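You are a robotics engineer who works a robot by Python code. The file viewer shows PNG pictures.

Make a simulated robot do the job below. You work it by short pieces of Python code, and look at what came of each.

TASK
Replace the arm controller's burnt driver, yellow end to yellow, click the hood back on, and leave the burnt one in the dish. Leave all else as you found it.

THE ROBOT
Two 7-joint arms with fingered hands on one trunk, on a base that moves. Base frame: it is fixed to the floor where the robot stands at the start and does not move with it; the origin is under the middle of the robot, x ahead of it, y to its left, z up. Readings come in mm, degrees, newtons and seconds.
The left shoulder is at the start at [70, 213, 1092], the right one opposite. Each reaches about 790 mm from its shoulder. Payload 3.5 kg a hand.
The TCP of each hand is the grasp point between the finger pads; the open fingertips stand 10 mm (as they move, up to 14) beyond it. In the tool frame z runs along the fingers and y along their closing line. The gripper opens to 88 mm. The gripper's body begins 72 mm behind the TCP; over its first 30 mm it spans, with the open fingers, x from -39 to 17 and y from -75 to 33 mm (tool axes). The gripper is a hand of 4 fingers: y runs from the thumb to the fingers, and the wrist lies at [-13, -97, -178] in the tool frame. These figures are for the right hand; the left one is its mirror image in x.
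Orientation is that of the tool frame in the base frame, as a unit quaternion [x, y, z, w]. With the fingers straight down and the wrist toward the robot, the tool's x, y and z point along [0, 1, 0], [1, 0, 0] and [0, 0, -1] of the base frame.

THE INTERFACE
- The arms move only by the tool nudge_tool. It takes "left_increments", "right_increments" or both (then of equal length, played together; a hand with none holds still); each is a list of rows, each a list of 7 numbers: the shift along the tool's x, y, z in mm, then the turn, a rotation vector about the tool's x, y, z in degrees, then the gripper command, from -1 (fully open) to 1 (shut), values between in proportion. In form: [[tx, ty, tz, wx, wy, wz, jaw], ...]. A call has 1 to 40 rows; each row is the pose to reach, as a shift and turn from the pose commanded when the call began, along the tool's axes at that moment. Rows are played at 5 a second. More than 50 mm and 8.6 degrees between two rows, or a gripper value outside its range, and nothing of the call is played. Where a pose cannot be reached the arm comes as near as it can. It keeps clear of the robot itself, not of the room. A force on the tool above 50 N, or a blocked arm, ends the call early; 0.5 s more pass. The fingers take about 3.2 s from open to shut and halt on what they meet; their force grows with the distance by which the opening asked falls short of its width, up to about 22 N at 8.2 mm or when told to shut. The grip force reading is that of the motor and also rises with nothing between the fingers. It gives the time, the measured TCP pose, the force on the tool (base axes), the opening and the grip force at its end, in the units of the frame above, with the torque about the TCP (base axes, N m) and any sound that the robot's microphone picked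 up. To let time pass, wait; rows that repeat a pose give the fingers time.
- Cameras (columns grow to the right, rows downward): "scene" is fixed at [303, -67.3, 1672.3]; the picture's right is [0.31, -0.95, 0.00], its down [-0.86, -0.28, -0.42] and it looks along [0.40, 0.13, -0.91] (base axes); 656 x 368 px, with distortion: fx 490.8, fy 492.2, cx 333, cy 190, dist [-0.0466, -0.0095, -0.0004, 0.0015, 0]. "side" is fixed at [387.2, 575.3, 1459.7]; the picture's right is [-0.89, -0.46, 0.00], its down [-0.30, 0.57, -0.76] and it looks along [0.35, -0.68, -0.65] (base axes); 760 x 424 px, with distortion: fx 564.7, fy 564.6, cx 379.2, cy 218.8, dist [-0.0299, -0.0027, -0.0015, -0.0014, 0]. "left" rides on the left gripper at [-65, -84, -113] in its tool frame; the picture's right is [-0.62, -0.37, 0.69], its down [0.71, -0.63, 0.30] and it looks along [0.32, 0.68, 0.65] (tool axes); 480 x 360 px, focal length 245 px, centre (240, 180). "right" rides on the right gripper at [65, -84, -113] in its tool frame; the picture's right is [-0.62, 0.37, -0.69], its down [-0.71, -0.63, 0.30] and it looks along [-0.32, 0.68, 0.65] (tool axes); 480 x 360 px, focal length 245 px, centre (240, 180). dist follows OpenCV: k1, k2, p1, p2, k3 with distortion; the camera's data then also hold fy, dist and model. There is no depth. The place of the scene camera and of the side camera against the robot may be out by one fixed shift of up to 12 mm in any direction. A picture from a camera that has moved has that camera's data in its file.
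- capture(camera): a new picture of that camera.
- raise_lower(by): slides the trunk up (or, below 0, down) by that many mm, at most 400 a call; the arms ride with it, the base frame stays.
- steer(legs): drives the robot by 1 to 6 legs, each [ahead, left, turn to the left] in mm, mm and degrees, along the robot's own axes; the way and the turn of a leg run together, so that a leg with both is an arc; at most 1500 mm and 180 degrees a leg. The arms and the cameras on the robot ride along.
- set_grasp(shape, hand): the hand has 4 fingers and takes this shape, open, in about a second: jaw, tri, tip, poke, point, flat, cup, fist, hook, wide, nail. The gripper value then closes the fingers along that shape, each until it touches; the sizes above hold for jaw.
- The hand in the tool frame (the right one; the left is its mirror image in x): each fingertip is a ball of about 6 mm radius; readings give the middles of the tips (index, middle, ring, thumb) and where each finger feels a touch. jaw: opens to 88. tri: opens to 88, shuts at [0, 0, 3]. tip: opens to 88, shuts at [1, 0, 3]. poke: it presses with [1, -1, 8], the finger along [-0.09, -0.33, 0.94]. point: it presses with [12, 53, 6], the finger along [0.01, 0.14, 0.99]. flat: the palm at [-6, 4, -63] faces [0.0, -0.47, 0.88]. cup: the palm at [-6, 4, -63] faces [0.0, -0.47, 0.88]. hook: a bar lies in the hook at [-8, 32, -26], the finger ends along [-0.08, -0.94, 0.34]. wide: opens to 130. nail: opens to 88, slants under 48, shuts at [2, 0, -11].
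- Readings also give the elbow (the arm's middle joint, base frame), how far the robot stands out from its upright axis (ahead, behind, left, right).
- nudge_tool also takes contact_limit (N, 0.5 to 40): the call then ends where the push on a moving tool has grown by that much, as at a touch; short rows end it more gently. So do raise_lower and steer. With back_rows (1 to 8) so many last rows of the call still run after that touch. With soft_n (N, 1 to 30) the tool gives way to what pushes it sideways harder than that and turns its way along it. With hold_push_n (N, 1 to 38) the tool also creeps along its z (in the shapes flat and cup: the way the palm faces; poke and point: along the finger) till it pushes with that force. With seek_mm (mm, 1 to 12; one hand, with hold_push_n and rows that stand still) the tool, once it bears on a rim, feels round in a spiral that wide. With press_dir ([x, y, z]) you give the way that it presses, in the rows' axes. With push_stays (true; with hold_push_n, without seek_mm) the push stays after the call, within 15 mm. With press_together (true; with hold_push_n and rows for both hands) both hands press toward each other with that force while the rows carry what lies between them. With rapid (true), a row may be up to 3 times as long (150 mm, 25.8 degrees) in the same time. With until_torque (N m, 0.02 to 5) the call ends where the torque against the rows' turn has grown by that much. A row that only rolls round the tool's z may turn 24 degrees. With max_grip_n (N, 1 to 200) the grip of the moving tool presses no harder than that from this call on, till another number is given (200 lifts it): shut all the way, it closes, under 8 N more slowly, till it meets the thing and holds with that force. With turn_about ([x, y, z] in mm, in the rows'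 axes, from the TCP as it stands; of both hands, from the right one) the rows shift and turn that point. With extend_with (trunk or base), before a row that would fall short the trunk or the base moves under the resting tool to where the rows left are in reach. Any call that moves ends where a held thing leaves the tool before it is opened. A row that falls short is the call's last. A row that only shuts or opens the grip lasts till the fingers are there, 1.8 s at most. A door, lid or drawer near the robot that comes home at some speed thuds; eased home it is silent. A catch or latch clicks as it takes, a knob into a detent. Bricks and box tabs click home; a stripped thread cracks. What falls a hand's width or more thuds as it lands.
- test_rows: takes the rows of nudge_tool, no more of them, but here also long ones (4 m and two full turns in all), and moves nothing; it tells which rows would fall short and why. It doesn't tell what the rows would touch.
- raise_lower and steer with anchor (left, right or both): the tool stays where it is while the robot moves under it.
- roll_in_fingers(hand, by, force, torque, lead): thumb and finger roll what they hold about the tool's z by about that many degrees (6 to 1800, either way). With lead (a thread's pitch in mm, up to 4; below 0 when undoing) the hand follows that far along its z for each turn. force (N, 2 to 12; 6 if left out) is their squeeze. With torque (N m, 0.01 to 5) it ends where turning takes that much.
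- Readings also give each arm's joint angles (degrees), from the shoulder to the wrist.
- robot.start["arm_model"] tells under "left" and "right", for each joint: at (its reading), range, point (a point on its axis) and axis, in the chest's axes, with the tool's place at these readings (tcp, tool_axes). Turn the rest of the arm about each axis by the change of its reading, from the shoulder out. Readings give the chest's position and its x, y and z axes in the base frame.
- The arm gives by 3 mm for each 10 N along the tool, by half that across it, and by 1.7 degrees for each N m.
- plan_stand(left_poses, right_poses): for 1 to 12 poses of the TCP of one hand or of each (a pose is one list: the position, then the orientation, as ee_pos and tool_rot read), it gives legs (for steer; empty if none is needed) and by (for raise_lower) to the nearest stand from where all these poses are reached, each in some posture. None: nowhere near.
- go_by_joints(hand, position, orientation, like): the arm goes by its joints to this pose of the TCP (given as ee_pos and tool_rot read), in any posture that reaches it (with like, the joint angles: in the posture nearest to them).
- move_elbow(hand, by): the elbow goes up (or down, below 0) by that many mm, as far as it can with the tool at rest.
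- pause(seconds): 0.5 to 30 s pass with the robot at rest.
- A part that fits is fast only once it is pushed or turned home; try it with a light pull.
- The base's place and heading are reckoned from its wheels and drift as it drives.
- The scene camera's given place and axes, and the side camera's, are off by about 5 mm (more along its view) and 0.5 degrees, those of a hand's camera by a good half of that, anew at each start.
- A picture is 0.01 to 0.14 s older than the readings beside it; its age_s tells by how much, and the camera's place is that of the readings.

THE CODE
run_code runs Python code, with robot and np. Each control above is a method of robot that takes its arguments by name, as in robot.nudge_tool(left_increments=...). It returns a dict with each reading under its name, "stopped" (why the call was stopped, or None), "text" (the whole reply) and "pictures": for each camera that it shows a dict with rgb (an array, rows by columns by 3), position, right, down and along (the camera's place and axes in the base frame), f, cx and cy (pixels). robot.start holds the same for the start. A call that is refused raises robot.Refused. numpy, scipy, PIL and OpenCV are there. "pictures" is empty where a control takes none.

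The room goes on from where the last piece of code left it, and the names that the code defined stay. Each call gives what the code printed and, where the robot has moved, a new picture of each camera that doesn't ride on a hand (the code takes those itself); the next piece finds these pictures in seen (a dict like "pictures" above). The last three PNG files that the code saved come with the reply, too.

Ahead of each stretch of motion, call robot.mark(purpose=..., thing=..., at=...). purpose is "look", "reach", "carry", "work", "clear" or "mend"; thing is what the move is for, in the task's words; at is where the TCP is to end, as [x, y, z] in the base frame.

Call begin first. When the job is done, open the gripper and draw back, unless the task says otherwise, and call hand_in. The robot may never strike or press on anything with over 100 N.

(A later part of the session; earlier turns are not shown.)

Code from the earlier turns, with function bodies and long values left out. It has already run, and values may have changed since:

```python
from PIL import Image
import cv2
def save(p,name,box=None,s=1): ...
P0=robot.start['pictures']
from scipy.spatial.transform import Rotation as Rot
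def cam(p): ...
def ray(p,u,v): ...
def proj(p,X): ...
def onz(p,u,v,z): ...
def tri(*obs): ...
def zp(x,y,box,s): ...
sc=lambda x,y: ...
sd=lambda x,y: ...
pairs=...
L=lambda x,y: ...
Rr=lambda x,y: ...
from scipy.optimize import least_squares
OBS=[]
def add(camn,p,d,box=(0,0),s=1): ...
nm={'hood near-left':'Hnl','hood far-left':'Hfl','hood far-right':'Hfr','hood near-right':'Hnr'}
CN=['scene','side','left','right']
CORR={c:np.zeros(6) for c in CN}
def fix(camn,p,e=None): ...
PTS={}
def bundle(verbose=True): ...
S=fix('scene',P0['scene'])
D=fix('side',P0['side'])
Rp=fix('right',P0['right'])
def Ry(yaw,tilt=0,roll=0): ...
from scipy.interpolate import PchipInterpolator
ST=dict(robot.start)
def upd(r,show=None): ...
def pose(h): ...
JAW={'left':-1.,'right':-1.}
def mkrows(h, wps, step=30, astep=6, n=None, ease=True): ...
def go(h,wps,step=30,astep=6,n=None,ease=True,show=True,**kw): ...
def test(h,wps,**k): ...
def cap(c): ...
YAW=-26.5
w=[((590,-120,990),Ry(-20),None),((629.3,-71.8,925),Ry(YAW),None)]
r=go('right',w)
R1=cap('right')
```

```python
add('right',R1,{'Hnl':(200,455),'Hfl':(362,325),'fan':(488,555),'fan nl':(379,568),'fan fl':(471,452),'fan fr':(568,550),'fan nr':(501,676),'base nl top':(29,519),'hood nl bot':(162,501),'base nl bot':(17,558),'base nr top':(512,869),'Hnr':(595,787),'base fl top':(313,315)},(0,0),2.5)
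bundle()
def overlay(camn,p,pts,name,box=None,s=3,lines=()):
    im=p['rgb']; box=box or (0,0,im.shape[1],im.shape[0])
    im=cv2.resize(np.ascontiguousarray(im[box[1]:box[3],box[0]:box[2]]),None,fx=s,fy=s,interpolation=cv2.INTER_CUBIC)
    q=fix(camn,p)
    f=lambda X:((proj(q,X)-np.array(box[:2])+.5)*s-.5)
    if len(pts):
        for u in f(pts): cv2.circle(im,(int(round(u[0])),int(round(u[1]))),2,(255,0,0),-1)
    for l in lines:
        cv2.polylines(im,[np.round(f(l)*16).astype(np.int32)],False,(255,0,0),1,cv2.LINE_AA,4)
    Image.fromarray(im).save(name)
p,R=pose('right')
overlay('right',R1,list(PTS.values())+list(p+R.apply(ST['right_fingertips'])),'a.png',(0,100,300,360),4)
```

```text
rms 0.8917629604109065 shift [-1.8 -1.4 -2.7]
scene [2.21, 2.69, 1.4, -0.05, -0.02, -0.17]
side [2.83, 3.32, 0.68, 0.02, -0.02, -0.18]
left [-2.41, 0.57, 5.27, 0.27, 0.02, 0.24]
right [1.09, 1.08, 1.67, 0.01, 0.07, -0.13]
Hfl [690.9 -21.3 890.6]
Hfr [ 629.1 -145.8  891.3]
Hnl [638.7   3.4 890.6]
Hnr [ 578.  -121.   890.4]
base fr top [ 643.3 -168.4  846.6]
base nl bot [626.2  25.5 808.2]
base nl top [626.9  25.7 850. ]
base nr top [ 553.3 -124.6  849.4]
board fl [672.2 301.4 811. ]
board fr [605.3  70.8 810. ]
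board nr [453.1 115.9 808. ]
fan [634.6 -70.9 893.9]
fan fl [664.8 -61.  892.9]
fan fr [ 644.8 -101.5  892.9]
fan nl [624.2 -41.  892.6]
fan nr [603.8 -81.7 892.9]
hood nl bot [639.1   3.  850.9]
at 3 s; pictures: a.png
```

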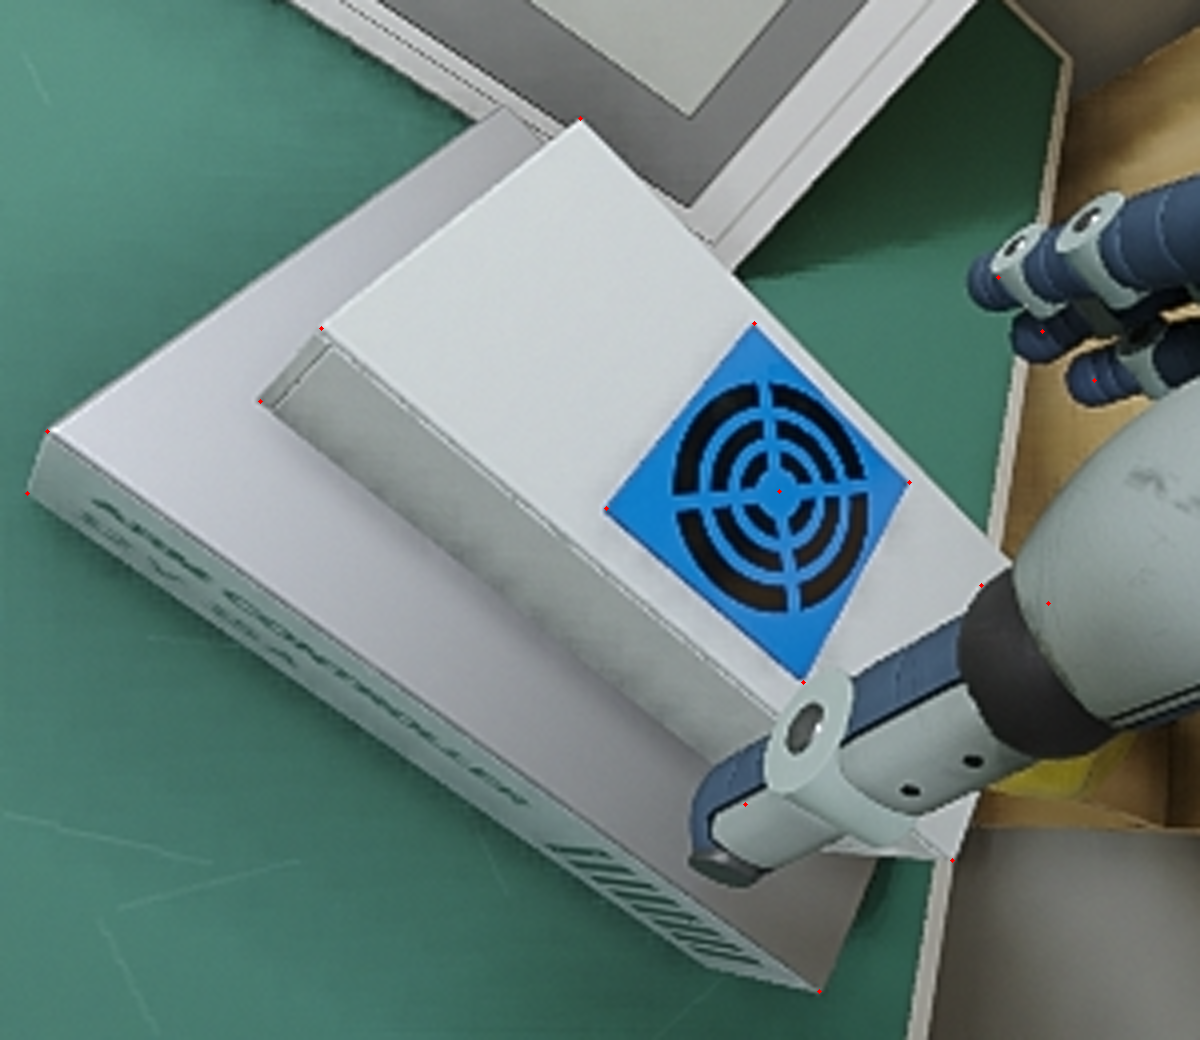

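```python
def jw(gap): return 1-2*gap/88
def grip(h,j,n=2,**kw):
    r=robot.nudge_tool(**{h+'_increments':[[0,0,0,0,0,0,j]]*n},**kw); JAW[h]=j
    return upd(r,h)
YAW=-26.1
r=go('right',[((633.2,-71.2,874),Ry(YAW),jw(76))],step=15)
R2=cap('right')
r=grip('right',1,1)
print(r['text'])
R3=cap('right'); save(R2,'a.png',None,2.5); save(R3,'b.png',None,2.5)
```

```text
stopped: None | t 4.6
   right_ee_pos [631.6, -69.0, 873.7]
   right_tool_rot [0.848, 0.53, -0.001, 0.0]
   right_contact_force [-0.2, -0.4, 0.2]
   right_torque [0.02, -0.04, 0.01]
   right_finger_gap 74.8
   right_grip_force 0.0
   right_shape jaw
   right_fingertips [[4.4, 44.4, 3.0], [-9.9, 44.3, 2.6], [-23.4, 44.4, 0.5], [-0.1, -44.5, 1.7]]
stopped: None | t 6.8
   right_ee_pos [631.8, -68.9, 874.1]
   right_tool_rot [0.847, 0.531, -0.002, 0.0]
   right_contact_force [1.6, -0.2, 1.7]
   right_mean force [0.91, -0.25, 0.0]
   right_torque [0.02, 0.05, 0.1]
   right_finger_gap 47.7
   right_grip_force 21.9
   right_shape jaw
   right_fingertips [[5.1, 34.9, 2.6], [-9.0, 34.9, 2.6], [-23.3, 36.0, -0.2], [-0.2, -29.3, 2.6]]
   right_touch [[5.3, 32.1, 3.0], [-8.4, 31.9, 2.8], [-23.1, 32.3, 0.4], [-0.7, -26.2, 2.4]]
time: 6.8
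left_ee_pos: [440.7, 157.2, 1036.9]
left_tool_rot: [0.707, 0.707, -0.001, -0.001]
left_contact_force: [0.2, 0.8, 0.5]
left_mean force: [0.0, -0.17, -0.15]
left_torque: [-0.02, 0.03, -0.01]
left_finger_gap: 87.7
left_grip_force: 0.1
left_shape: jaw
left_fingertips: [[-4.9, 49.3, 2.1], [9.1, 50.8, 3.2], [23.4, 49.7, -0.2], [-0.2, -49.9, 0.5]]
left_joint angles: [170.1, 21.6, 32.4, 129.3, 37.9, -10.6, 1.8]
left_elbow: [140.5, 307.8, 1362.1]
right_ee_pos: [631.8, -68.9, 874.1]
right_tool_rot: [0.847, 0.531, -0.002, 0.0]
right_contact_force: [1.6, -0.2, 1.7]
right_mean force: [0.91, -0.25, 0.0]
right_torque: [0.02, 0.05, 0.1]
right_finger_gap: 47.7
right_grip_force: 21.9
right_shape: jaw
right_fingertips: [[5.1, 34.9, 2.6], [-9.0, 34.9, 2.6], [-23.3, 36.0, -0.2], [-0.2, -29.3, 2.6]]
right_touch: [[5.3, 32.1, 3.0], [-8.4, 31.9, 2.8], [-23.1, 32.3, 0.4], [-0.7, -26.2, 2.4]]
right_joint angles: [121.9, -15.5, 22.8, 71.7, 39.9, -16.1, 25.0]
right_elbow: [322.3, -121.8, 1217.8]
right joints allow a turn about the tool's z of: [10.0, -120.0]
trunk travel left (down, up): [-655.0, 185.0]
robot x, y, heading: [-0.3, 0.4, -0.2]
stands out: [686.0, 265.0, 379.0, 277.0]
chest position: [4.1, 1.1, 1091.1]
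chest axes: [[1.0, 0.0, -0.0033], [0.0, 1.0, -0.0008], [0.0033, 0.0008, 1.0]]
at 7 s; pictures: scene, side, a.png, b.png
```

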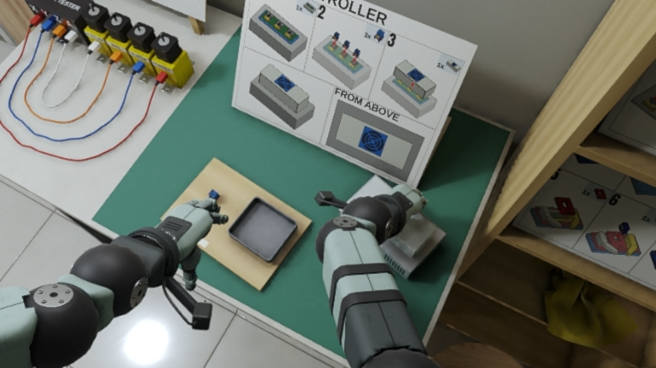

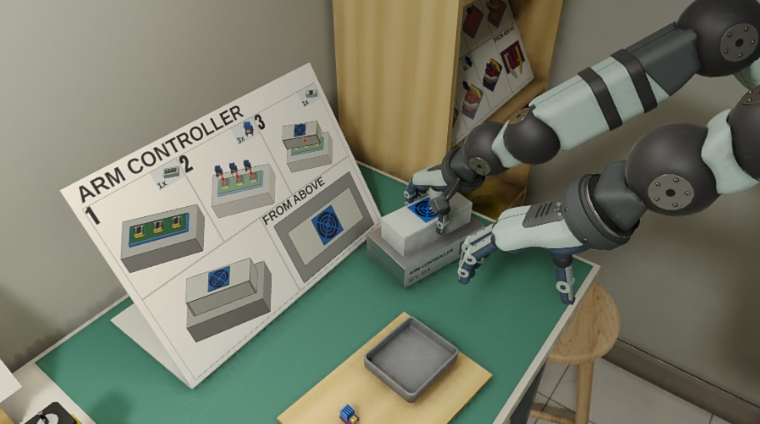

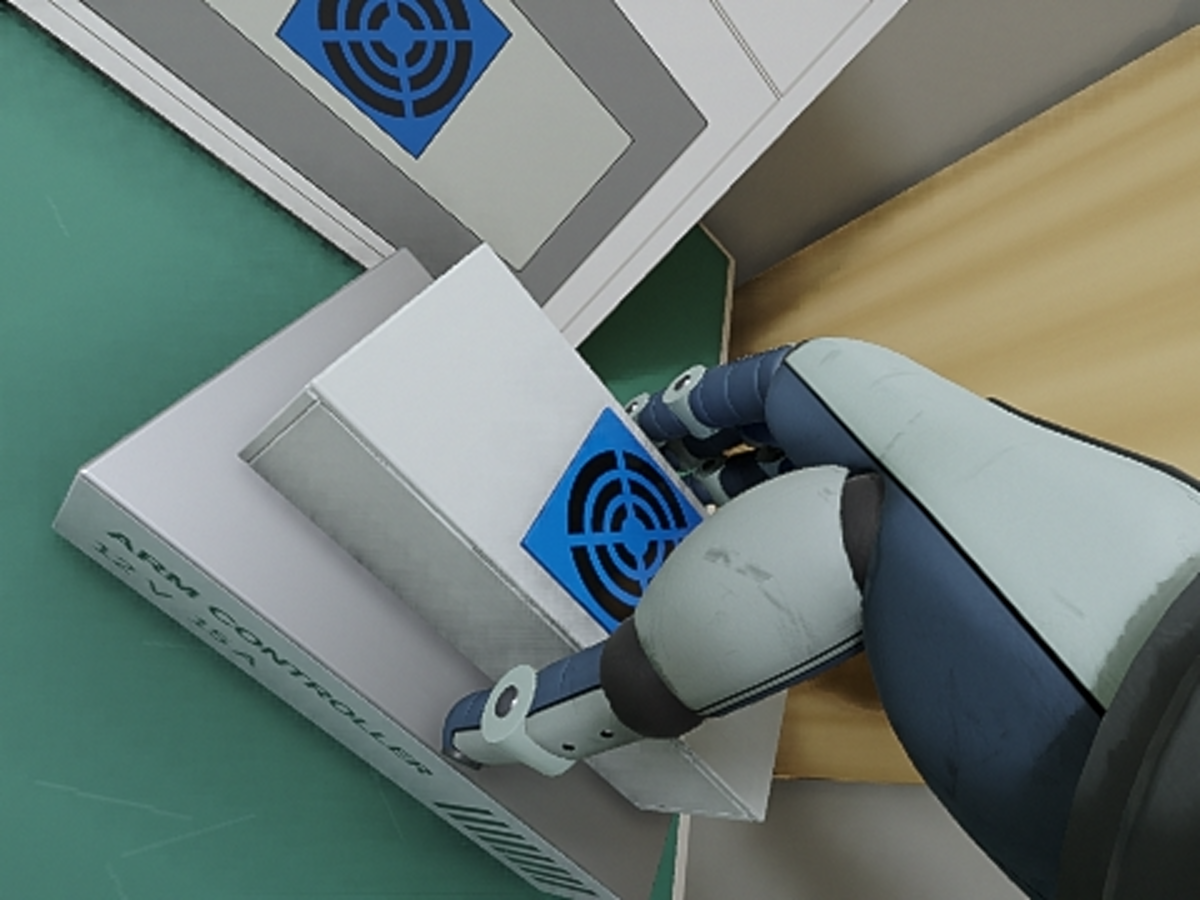

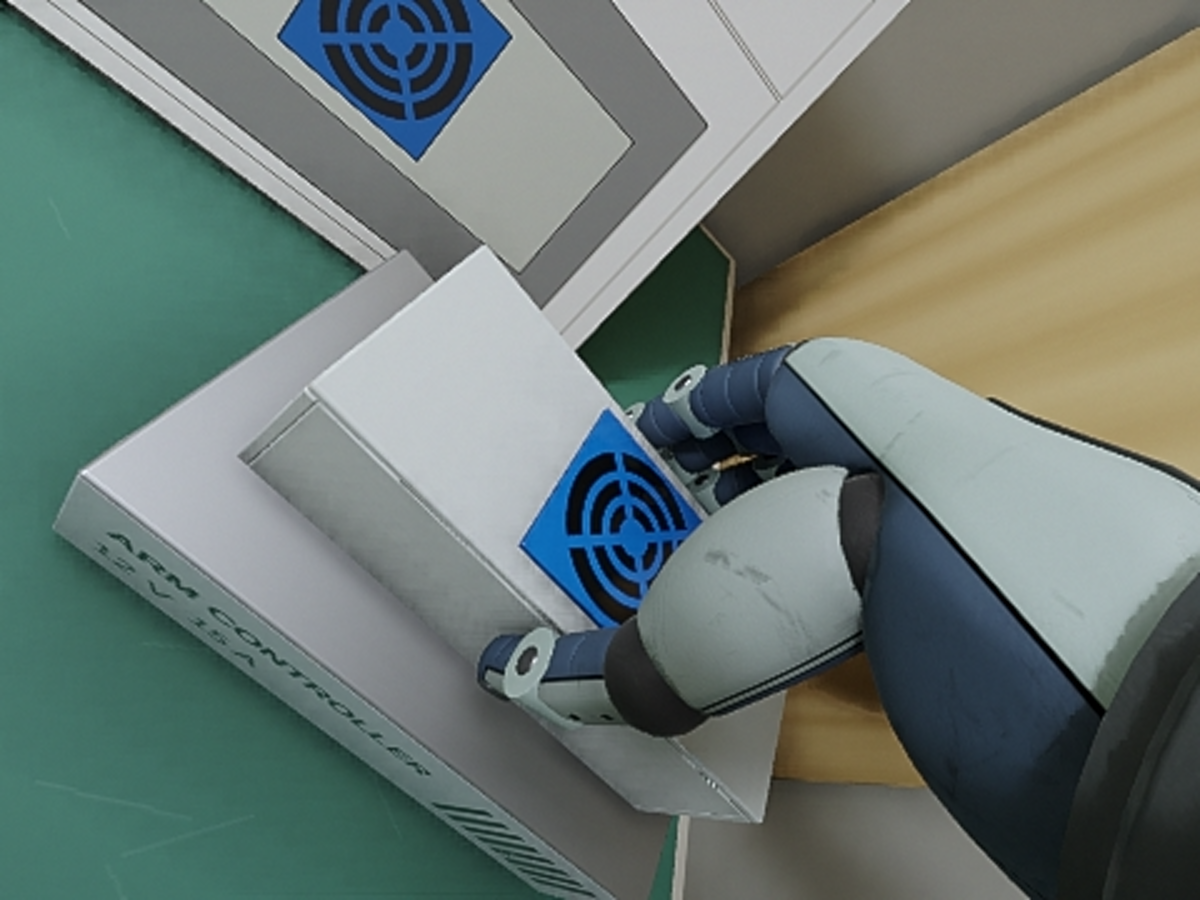

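```python
HOOD_POSE=pose('right'); HOOD_TIPS=ST['right_fingertips']
robot.mark(purpose='work',thing='hood',at=[632,-69,890])
r=upd(robot.nudge_tool(right_increments=[[0,0,-z,0,0,0,1] for z in (2,4,6,8,10,13,16)],contact_limit=30),'right')
print(r['text'][:200]); print([k for k in r.keys()])
R4=cap('right'); save(R4,'a.png',None,2.5)
```

```text
stopped: None | t 8.7
   right_ee_pos [632.2, -70.1, 889.9]
   right_tool_rot [0.848, 0.529, -0.002, 0.0]
   right_contact_force [0.3, 0.9, -0.9]
   right_torque [-0.02, -0.03, 0.02]
   right_finger_gap 47.6
   right_grip_force 21.8
   right_shape jaw
   right_fingertips [[4.6, 34.8, 2.7], [-9.9, 34.7, 3.5], [-23.6, 35.8, -0.2], [0.9, -29.6, 2.7]]
   right_touch [[4.3, 32.0, 2.9], [-8.4, 31.7, 2.5], [-22.9, 31.3, 0.3], [1.5, -25.9, 3.1]]
   heard pop
time: 8.7
left_ee_pos: [440.7, 157.2, 1036.9]
left_tool_rot: [0.707, 0.707, -0.001, -0.001]
left_contact_force: [-0.3, 0.6, -0.2]
left_torque: [0.01, -0.03, -0.02]
left_finger_gap: 87.7
left_grip_forc
['stopped', 'text', 'time', 'left_ee_pos', 'left_tool_rot', 'left_contact_force', 'left_torque', 'left_finger_gap', 'left_grip_force', 'left_shape', 'left_fingertips', 'left_joint angles', 'left_elbow', 'right_ee_pos', 'right_tool_rot', 'right_contact_force', 'right_torque', 'right_finger_gap', 'right_grip_force', 'right_shape', 'right_fingertips', 'right_touch', 'right_joint angles', 'right_elbow', "right joints allow a turn about the tool's z of", 'trunk travel left (down, up)', 'robot x, y, heading', 'stands out', 'chest position', 'chest axes', 'heard', 'pictures']
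at 9 s; pictures: scene, side, a.png
```

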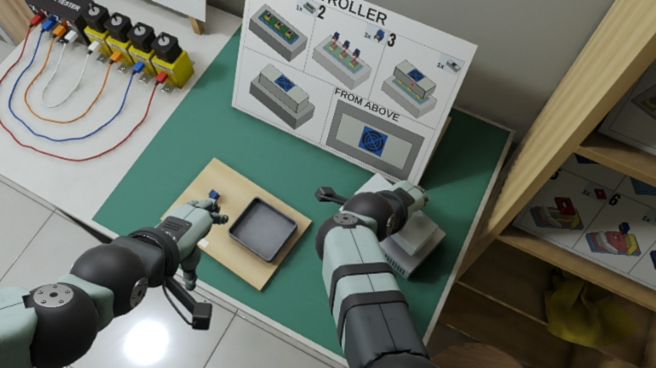

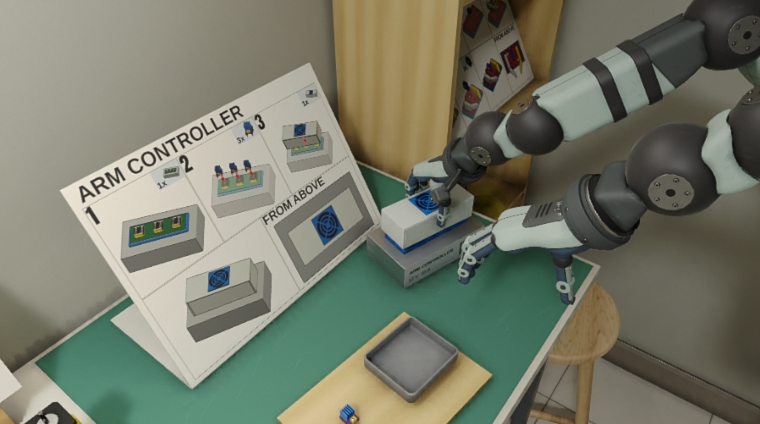

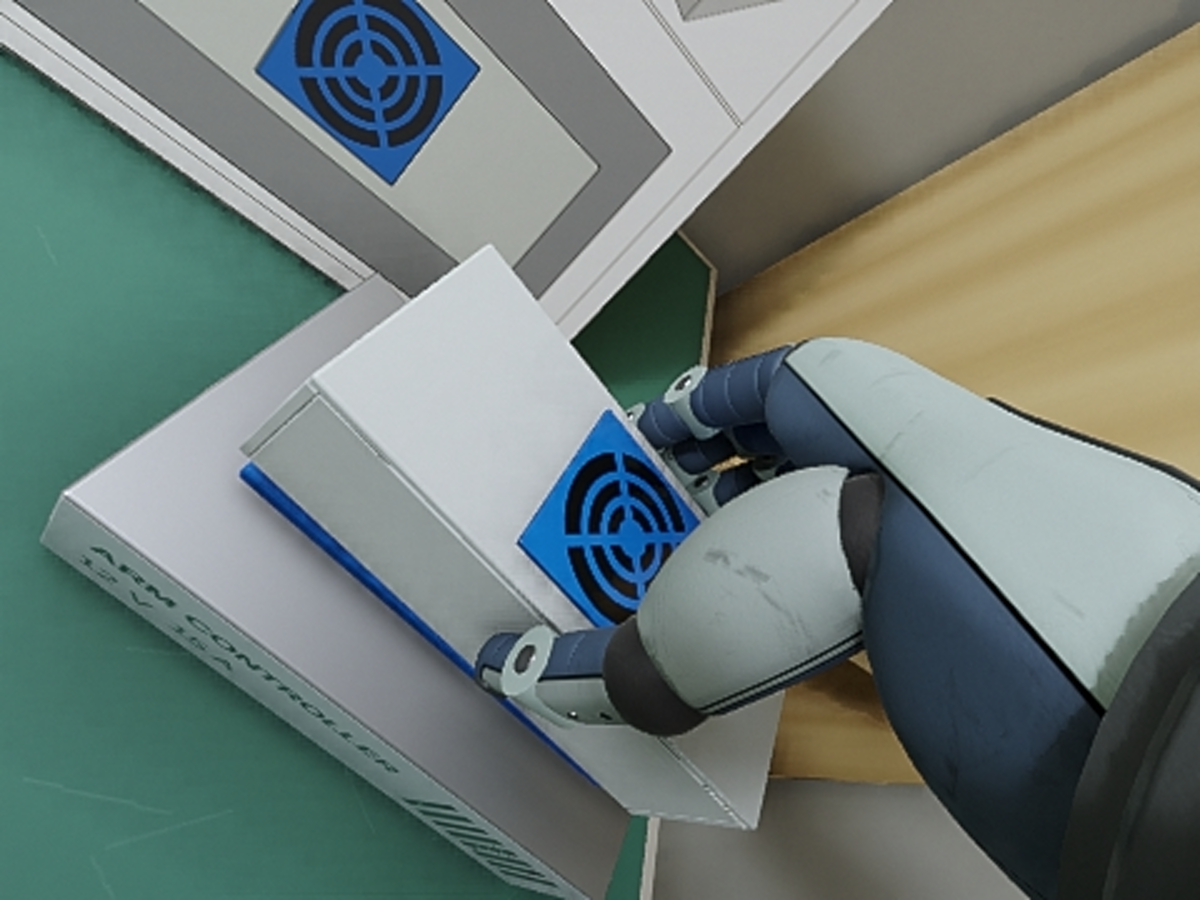

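```python
HOOD_POSE2=pose('right')
p,R=pose('right')
w=[(p+[0,0,38],None,1),(p+[-12,-16,66],None,1),((485,-285,985),Ry(-5),1)]
test('right',w)
robot.mark(purpose='carry',thing='hood',at=[485,-285,985])
r=go('right',w,step=26)
R5=cap('right'); save(R5,'a.png',None,2.5)
S5=cap('scene');D5=cap('side');L5=cap('left')
save(S5,'b.png',(330,165,460,290),8);save(D5,'c.png',(360,185,490,295),8)
```

```text
every row is in reach
right fingertips at the last pose, as now bent (base frame): [[521.0, -284.0, 980.0], [520.0, -298.0, 980.0], [518.0, -312.0, 983.0], [456.0, -282.0, 980.0]]
stopped: None | t 13.0
   right_ee_pos [487.3, -286.0, 983.2]
   right_tool_rot [0.738, 0.675, 0.0, -0.001]
   right_contact_force [-0.4, 0.7, 0.0]
   right_torque [0.01, -0.02, 0.01]
   right_finger_gap 47.6
   right_grip_force 22.0
   right_shape jaw
   right_fingertips [[4.6, 33.5, 3.2], [-8.8, 35.0, 3.4], [-23.1, 35.4, -0.3], [0.1, -30.0, 3.1]]
   right_touch [[5.3, 31.5, 2.7], [-8.9, 30.5, 2.8], [-23.2, 31.2, 0.0], [-0.4, -27.2, 3.5]]
at 13 s; pictures: scene, side, a.png, b.png, c.png
```

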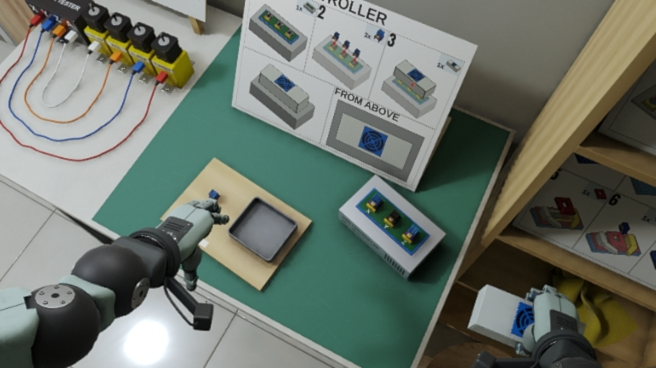

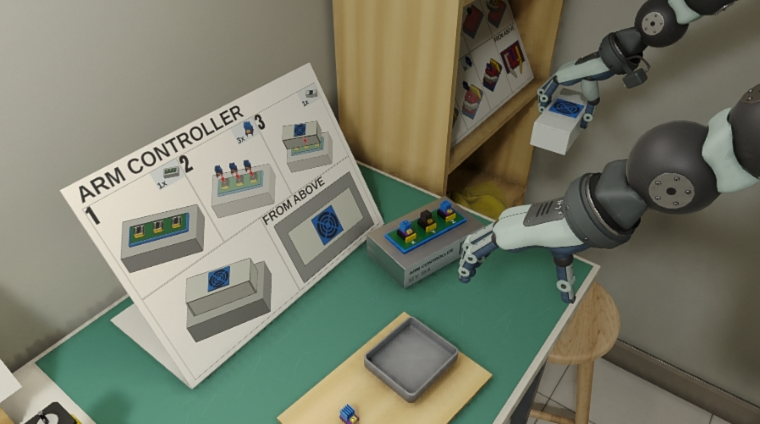

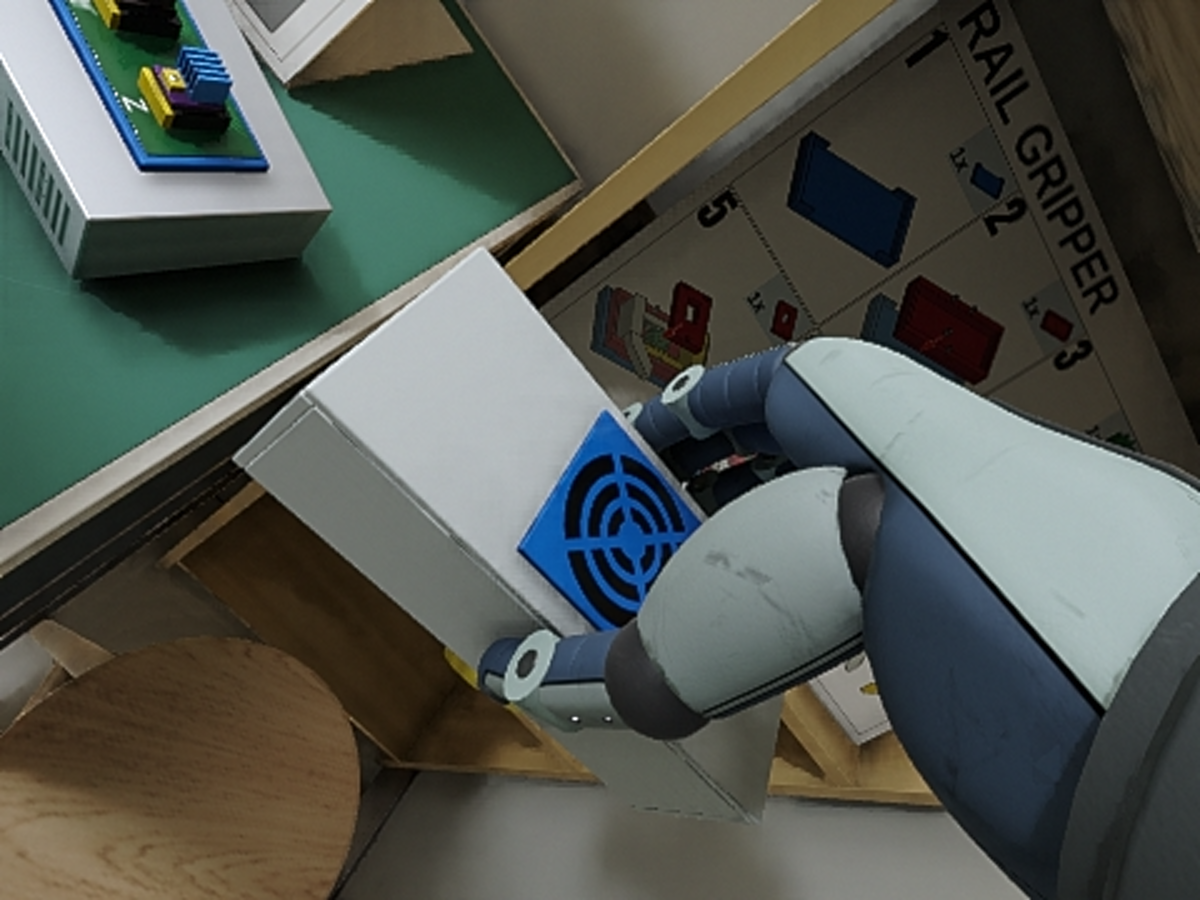

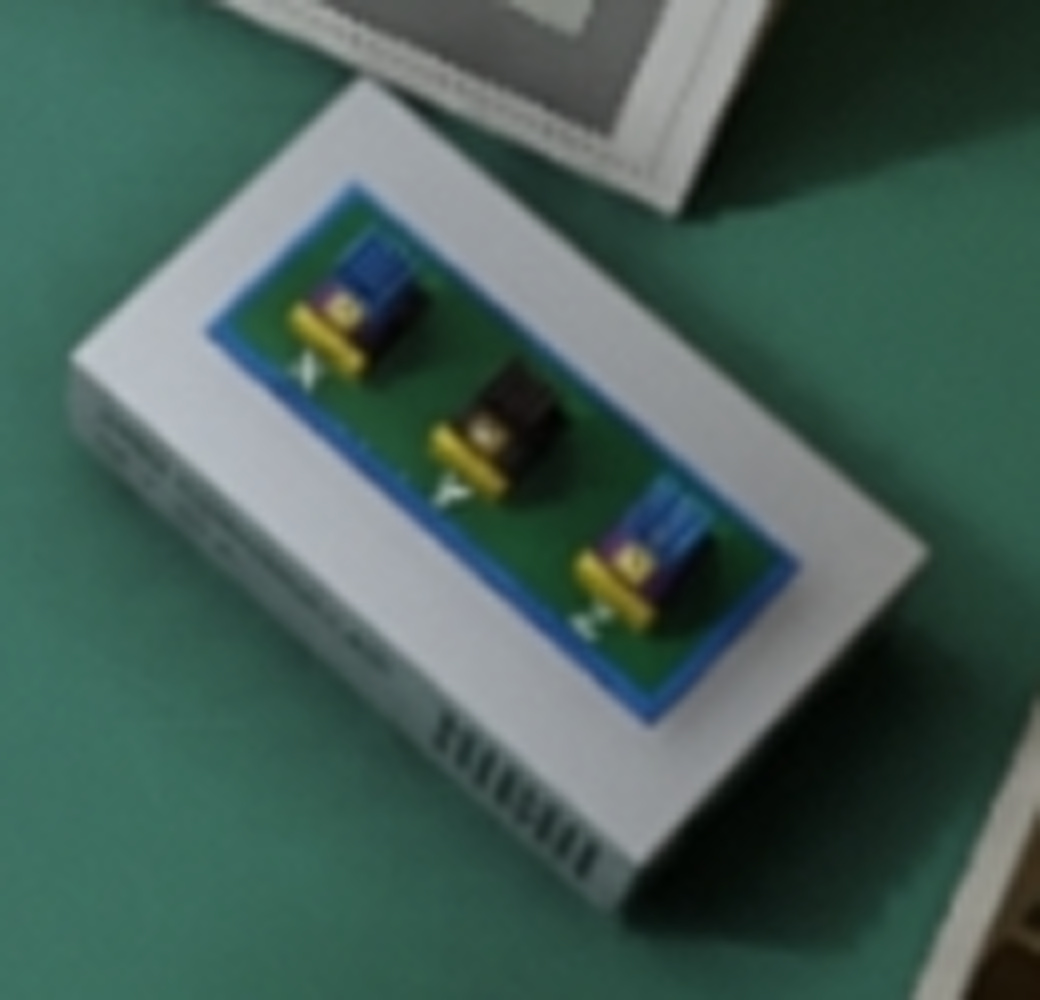

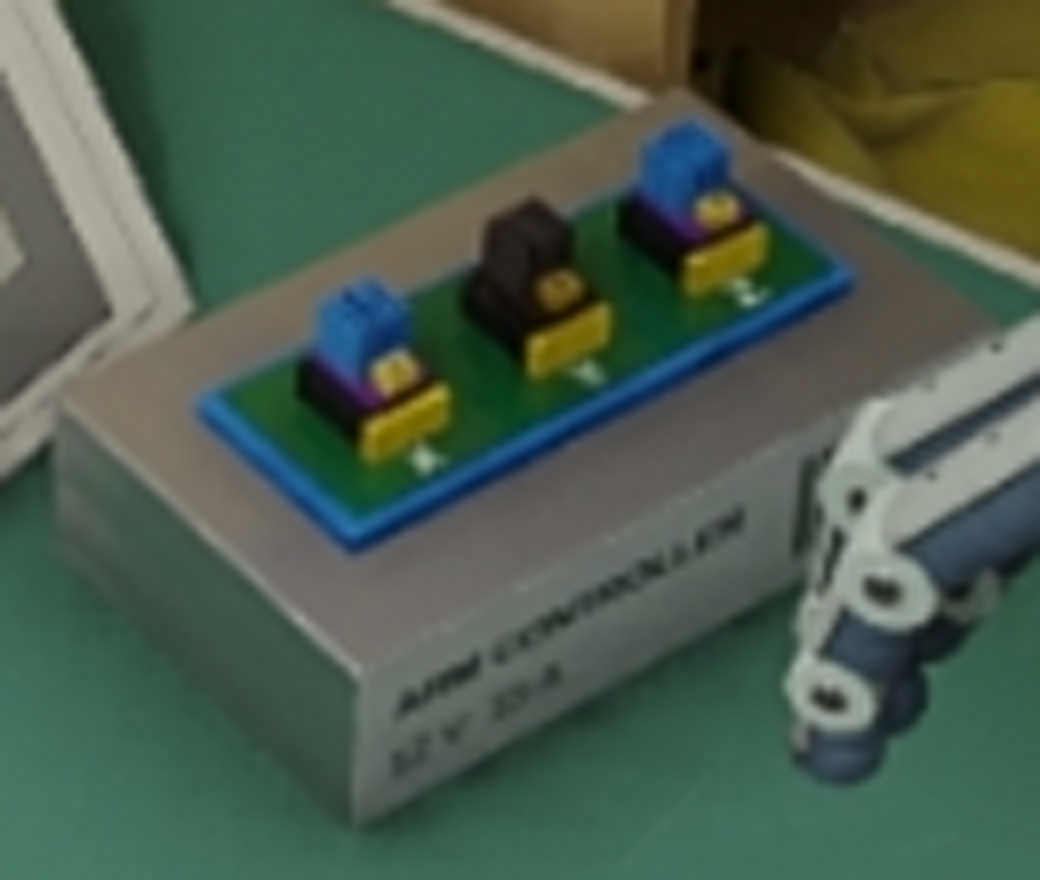

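```python
save(R5,'a.png',(20,0,120,80),12)
save(L5,'b.png',(320,0,480,110),8)
save(D5,'c.png',(325,394,371,424),24)
add('right',R2,{'Hnl':(308,384),'Hfl':(484,241),'fan':(632,523),'fan nl':(520,541),'fan fl':(608,405),'base nl top':(79,470),'hood nl bot':(238,454),'base nl bot':(52,526),'Hnr':(764,821),'base fl top':(404,247)},(0,0),2.5)
add('right',R5,{'base nr top':(87,219),'base fr top':(332,208)},(0,0),2.5)
add('scene',S5,{'base nl top':(70,358),'base fl top':(366,74),'base fr top':(932,549),'base nr top':(635,868),'rim nl':(203,330),'rim fl':(353,178),'rim fr':(803,563),'rim nr':(652,722)},(330,165),8)
add('side',D5,{'base nl top':(360,675),'base fl top':(54,397),'base fr top':(676,86),'rim nl':(355,535),'rim fl':(194,402),'rim nr':(857,270)},(360,185),8)
bundle()
S=fix('scene',S5);D=fix('side',D5)
for a,b in [((378,265),(362,303)),((520,385),(530,222)),((672,512),(686,143)),((345,310),(393,369)),((487,432),(559,286)),((634,560),(716,206))]:
    print(tri((S,)+zp(*a,(330,165),8),(D,)+zp(*b,(360,185),8)))
```

```text
rms 1.624613469711607 shift [-6.3 -1.  -3.4]
scene [-0.6, 7.23, 0.69, -0.18, 0.14, -0.29]
side [7.22, 4.98, 0.12, 0.14, 0.1, -0.44]
left [-2.77, 4.74, 3.69, 0.34, 0.2, 0.0]
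right [-0.69, 7.28, -1.67, -0.66, 0.6, -0.73]
Hfl [685.9 -17.1 891.5]
Hfr [ 624.7 -142.3  889.9]
Hnl [633.6   7.6 891.6]
Hnr [ 573.7 -117.3  888.7]
base fl top [710.4 -12.3 850.7]
base fr top [ 638.  -164.4  848.3]
base nl bot [622.   30.3 809.3]
base nl top [622.1  30.  851.5]
base nr top [ 549.1 -120.6  846.9]
board fl [667.4 304.6 813.9]
board fr [600.9  75.1 811.1]
board nr [449.4 120.2 808.9]
fan [630.2 -66.6 892.8]
fan fl [660.1 -56.8 892.8]
fan fr [639.9 -97.7 892. ]
fan nl [619.7 -36.8 892.2]
fan nr [598.9 -77.6 892.5]
hood nl bot [634.4   7.7 852.2]
rim fl [681.9 -18.  855.8]
rim nl [635.7   3.6 857.3]
rim nr [ 578.2 -114.8  856.1]
(array([651.1, -30.7, 883.5]), [0.5, 0.5])
(array([632.4, -67.6, 884. ]), [0.1, 0.1])
(array([ 614.7, -105.9,  882.9]), [0.1, 0.1])
(array([642.5, -26.3, 873.6]), [0.1, 0.1])
(array([623.9, -63.6, 873.7]), [0.2, 0.2])
(array([ 605.6, -101.3,  873.2]), [0.1, 0.1])
at 13 s; pictures: a.png, b.png, c.png
```

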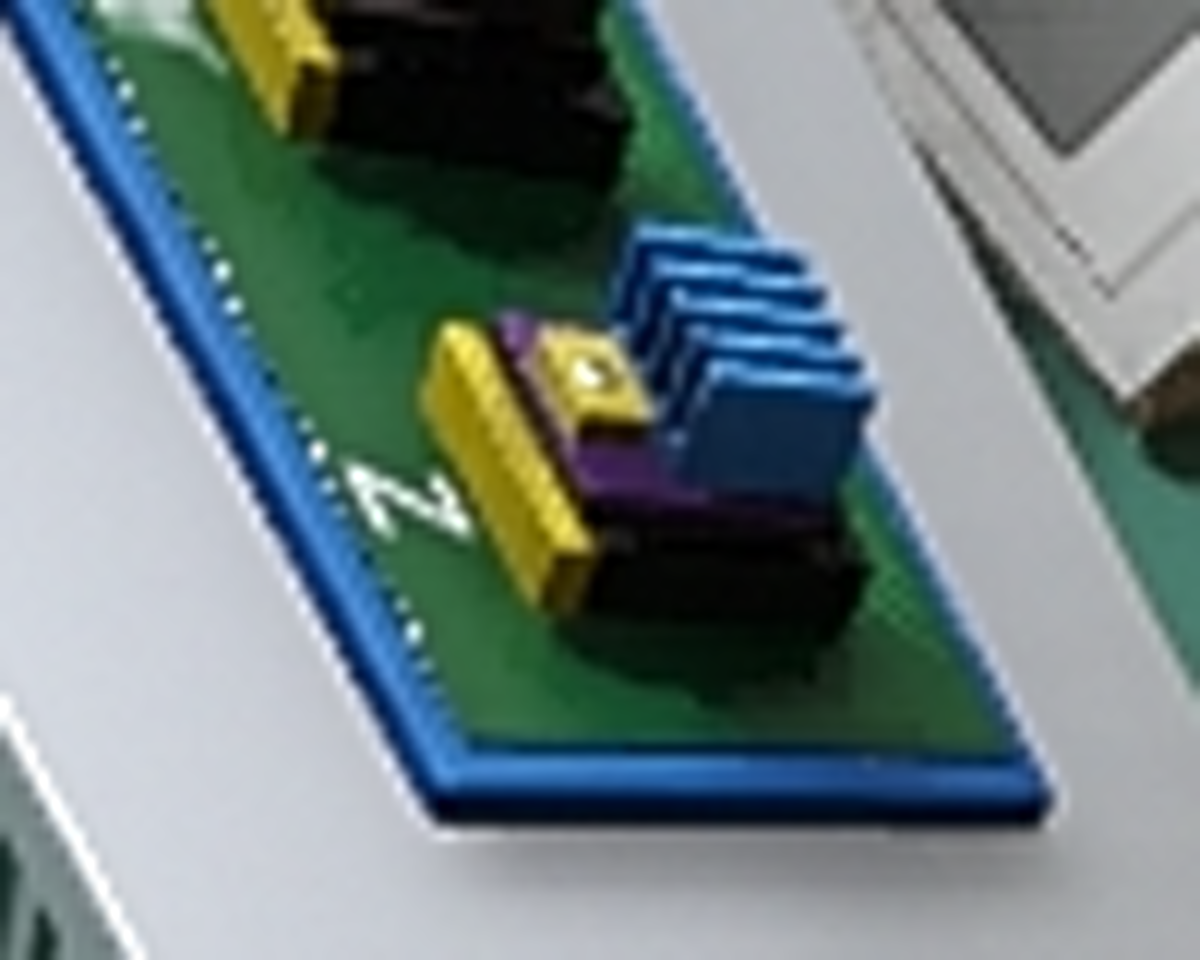

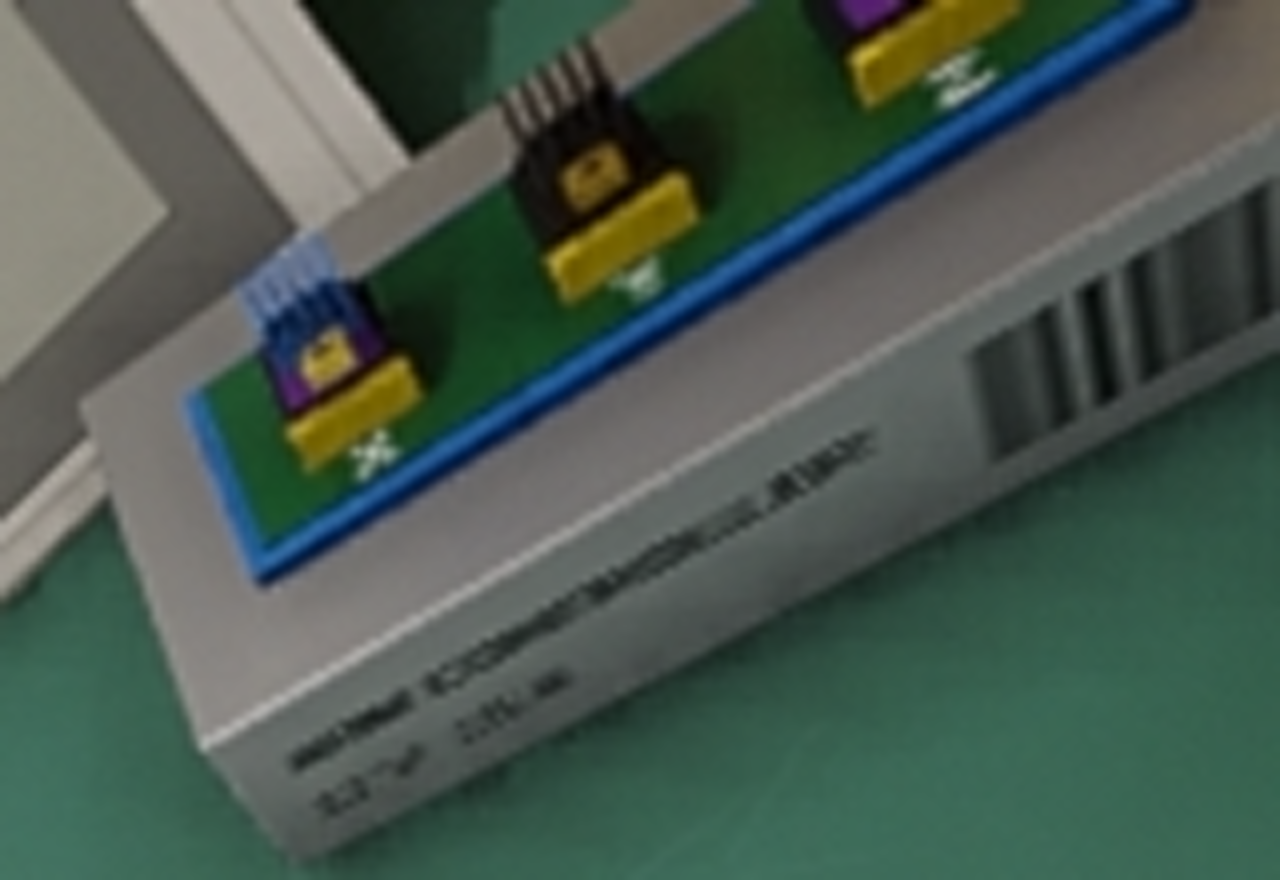

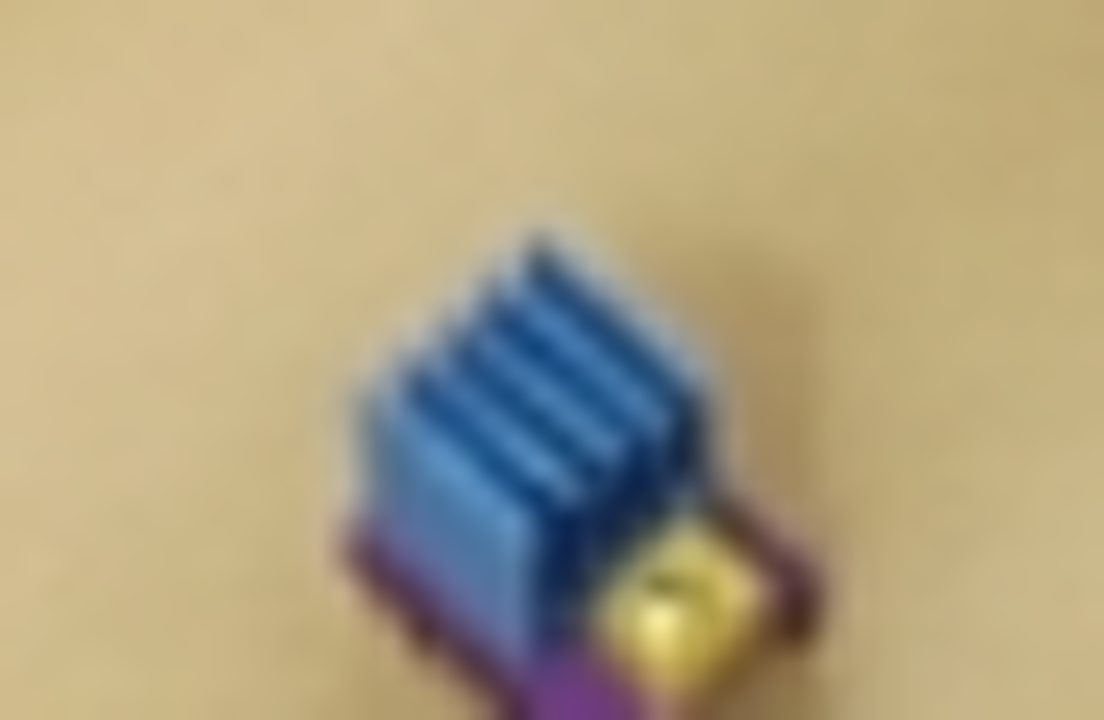

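```python
PERR={}
def fixp(camn,p,e=None,pe=None):
    e=CORR[camn] if e is None else e
    pe=PERR.get(id(p),np.zeros(6)) if pe is None else pe
    return fix(camn,p,e+pe)
def bundle(verbose=True,sp=1.0,sa=0.2):
    names=sorted({o[2] for o in OBS if len({(q[0] if q[0] in('scene','side') else id(q[1])) for q in OBS if q[2]==o[2]})>1})
    X0=[tri(*[(o[1],o[3],o[4]) for o in OBS if o[2]==n])[0] for n in names]
    groups={}
    for o in OBS:
        if o[2] in names: groups.setdefault(id(o[1]),[]).append(o)
    hp=[k for k,g in groups.items() if g[0][0] in('left','right')]; n0=27+6*len(hp)
    def res(x):
        E={c:x[6*i:6*i+6] for i,c in enumerate(CN)}; sh=x[24:27]; X=x[n0:].reshape(-1,3)
        r=[]
        for k,g in groups.items():
            c,p=g[0][0],g[0][1]
            pe=x[27+6*hp.index(k):33+6*hp.index(k)] if k in hp else np.zeros(6)
            uv=proj(fix(c,p,E[c]+pe),[X[names.index(o[2])] for o in g])
            r+=list(((uv-np.array([[o[3],o[4]] for o in g]))/0.4).ravel())
            if k in hp: r+=list(pe/np.array([sp]*3+[sa]*3))
        for c in CN:
            e=E[c].copy()
            if c in('scene','side'):
                e[:3]-=cam(P0[c])[2]@sh; r+=list(e/np.array([3,3,5,.3,.3,.3]))
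            else: r+=list(e/np.array([1.7,1.7,2.7,.17,.17,.17]))
        r+=list(sh/6)
        return np.array(r)
    s=least_squares(res,np.r_[np.zeros(n0),np.ravel(X0)],loss='soft_l1',f_scale=2)
    for i,c in enumerate(CN): CORR[c]=s.x[6*i:6*i+6]
    for i,k in enumerate(hp): PERR[k]=s.x[27+6*i:33+6*i]
    for i,n in enumerate(names): PTS[n]=s.x[n0+3*i:n0+3+3*i]
    if verbose:
        print('rms',np.sqrt(np.mean(s.fun**2)),'shift',s.x[24:27])
        for c in CN: print(c,np.round(CORR[c],2).tolist())
        for k in hp: print(' pic',groups[k][0][0],np.round(PERR[k],2).tolist())
        for n in names: print(n,PTS[n])
add('right',R5,{'rim nr':(432,790),'rim fr':(1055,788),'Zy r top':(556,553),'Zy r bot':(540,610),'Zy l top':(441,322),'Ztrim':(597,373),'Zsink':(752,307)},(20,0),12)
add('left',L5,{'base nl top':(200,748),'base nl bot':(293,863),'base fl top':(78,402),'rim nl':(254,573),'rim fl':(181,396),'Zy l top':(850,68),'Ytrim':(592,170),'Xtrim':(326,352),'Ysink':(556,89),'Xsink':(290,277)},(320,0),8)
add('scene',S5,{'Xsink':(378,265),'Ysink':(520,385),'Zsink':(672,512),'Xtrim':(345,310),'Ytrim':(487,432),'Ztrim':(634,560)},(330,165),8)
add('side',D5,{'Xsink':(362,303),'Ysink':(530,222),'Zsink':(686,143),'Xtrim':(393,369),'Ytrim':(559,286),'Ztrim':(716,206)},(360,185),8)
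bundle()
for y in (-26,-116,64):
    p,R=pose('left'); Rt=Ry(y)
    print(y,robot.test_rows(left_increments=[list(np.r_[R.inv().apply(np.array([636,-72,883])-p),np.degrees((R.inv()*Rt).as_rotvec()),0])])['text'])
```

```text
rms 0.8539706521534277 shift [-1.8 -1.3 -2.9]
scene [2.73, 2.97, 1.33, -0.07, -0.01, -0.19]
side [2.38, 4.03, -0.3, -0.04, -0.05, -0.26]
left [-2.04, 0.44, 5.13, 0.19, -0.01, 0.2]
right [1.52, 1.82, 1.53, -0.02, 0.07, -0.15]
 pic right [0.0, -0.15, 0.16, -0.06, -0.02, 0.09]
 pic left [-0.39, 0.16, 0.09, 0.08, -0.01, 0.08]
 pic right [-0.23, -0.58, -0.23, 0.01, -0.07, -0.1]
 pic right [0.7, 1.83, 0.61, -0.03, 0.14, -0.08]
 pic right [0.04, -0.09, -0.33, 0.05, 0.06, -0.11]
 pic left [-0.22, -0.0, 0.43, 0.16, 0.0, 0.17]
Hfl [691.  -21.7 890.7]
Hfr [ 629.  -146.3  891.3]
Hnl [638.9   3.3 890.2]
Hnr [ 577.7 -121.4  890.9]
Xsink [656.  -35.5 882.5]
Xtrim [647.3 -31.1 872.7]
Ysink [637.1 -72.5 883.1]
Ytrim [628.6 -68.2 873.3]
Zsink [ 619.  -110.2  883.2]
Ztrim [ 610.2 -105.9  873.7]
Zy l top [610.2 -94.6 865.5]
base fl top [716.  -17.4 849. ]
base fr top [ 642.4 -168.8  849.2]
base nl bot [626.4  25.5 808.1]
base nl top [627.2  25.6 849.5]
base nr top [ 553.1 -125.2  849.1]
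board fl [672.8 301.4 810.2]
board fr [605.6  70.5 809.4]
board nr [453.2 115.7 806.9]
fan [635.3 -71.1 893.3]
fan fl [664.8 -61.3 893. ]
fan fr [ 644.8 -102.   892.9]
fan nl [624.2 -41.3 892.2]
fan nr [603.7 -82.1 892.8]
hood nl bot [639.3   3.  850.5]
rim fl [686.9 -22.9 855.2]
rim fr [ 626.9 -142.   858. ]
rim nl [640.6  -1.1 856.3]
rim nr [ 582.4 -119.6  855.8]
-26 every row is in reach
left fingertips at the last pose, as now bent (base frame): [[678.0, -97.0, 882.0], [685.0, -85.0, 881.0], [691.0, -72.0, 884.0], [591.0, -49.0, 883.0]]
-116 left hand would fall short: row 1 (row 1: the arm is stretched; short by 45.0 mm and 15.0 degrees; no clear posture reaches the last pose from here; it does with the base 200.0 mm ahead and 0.0 to the left; with extend_with the robot looks for a place from which the rows are in reach)
left fingertips at the last pose, as now bent (base frame): [[610.0, -113.0, 882.0], [622.0, -120.0, 881.0], [635.0, -126.0, 884.0], [658.0, -26.0, 883.0]]
64 left hand would fall short: row 1 (row 1: the arm would meet the robot's body; short by 116.0 mm and 22.0 degrees; no clear posture reaches the last pose from here; it does with the base 0.0 mm ahead and -200.0 to the left; it does with the tool turned by [-13.0, -27.0, 0.0] degrees about the base axes; with extend_with the robot looks for a place from which the rows are in reach)
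left fingertips at the last pose, as now bent (base frame): [[662.0, -29.0, 882.0], [650.0, -22.0, 881.0], [637.0, -16.0, 884.0], [614.0, -116.0, 883.0]]
at 13 s; pictures: scene, side
```

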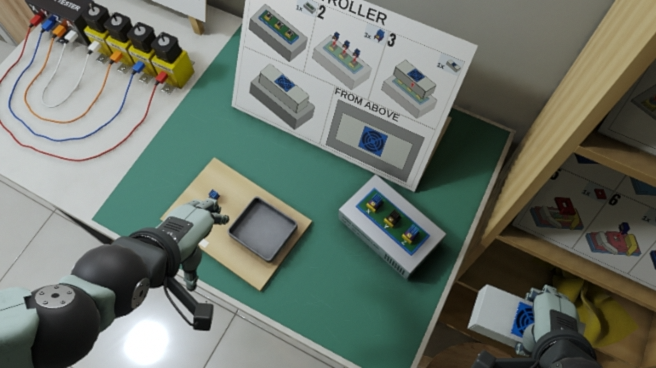

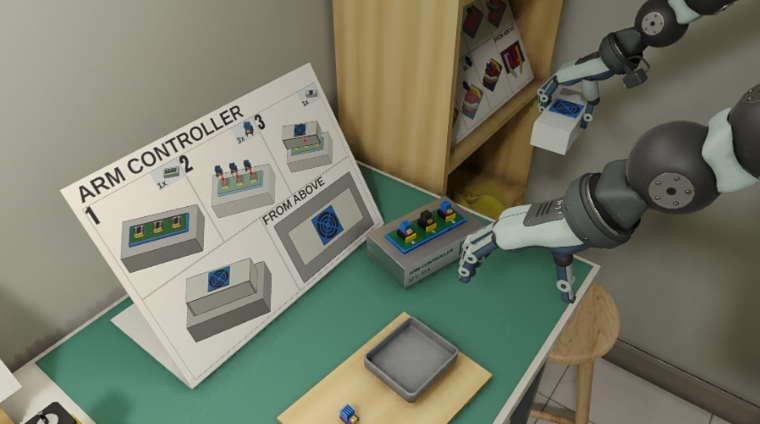

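```python
robot.mark(purpose='reach',thing='burnt driver',at=[637,-73,881])
r=upd(robot.set_grasp(shape='tip',hand='left'),'left')
YAW=-26.2
w=[((590,-25,975),Ry(-20),jw(45)),((637,-73,915),Ry(YAW),jw(30))]
test('left',w)
r=go('left',w,step=28)
print(r['left_joint angles'],r['left_elbow'])
L6=cap('left'); save(L6,'a.png',None,2.5); save(L6,'b.png',(190,160,340,290),8)
```

```text
stopped: None | t 13.9
   left_ee_pos [441.0, 155.1, 1037.0]
   left_tool_rot [0.707, 0.707, -0.001, -0.001]
   left_contact_force [0.2, 0.2, 0.2]
   left_torque [0.03, 0.0, 0.0]
   left_finger_gap 88.1
   left_grip_force 0.0
   left_shape tip
   left_fingertips [[-0.5, 48.7, 1.6], [7.1, -2.7, -38.1], [21.5, -5.3, -43.7], [-0.2, -49.9, 0.5]]
every row is in reach
left fingertips at the last pose, as now bent (base frame): [[680.0, -95.0, 914.0], [637.0, -64.0, 954.0], [641.0, -51.0, 959.0], [592.0, -50.0, 915.0]]
stopped: None | t 17.4
   left_ee_pos [637.0, -73.5, 915.8]
   left_tool_rot [0.849, 0.528, 0.001, 0.001]
   left_contact_force [0.3, -0.5, 0.1]
   left_torque [0.04, -0.01, -0.02]
   left_finger_gap 63.3
   left_grip_force 0.1
   left_shape tip
   left_fingertips [[0.6, 44.4, 4.0], [7.0, -2.8, -39.6], [21.5, -6.4, -46.9], [-0.1, -26.2, 3.8]]
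[119.0, -12.9, 35.6, 60.0, 22.6, -19.3, -21.7] [330.5, 131.1, 1209.5]
at 18 s; pictures: scene, side, a.png, b.png
```

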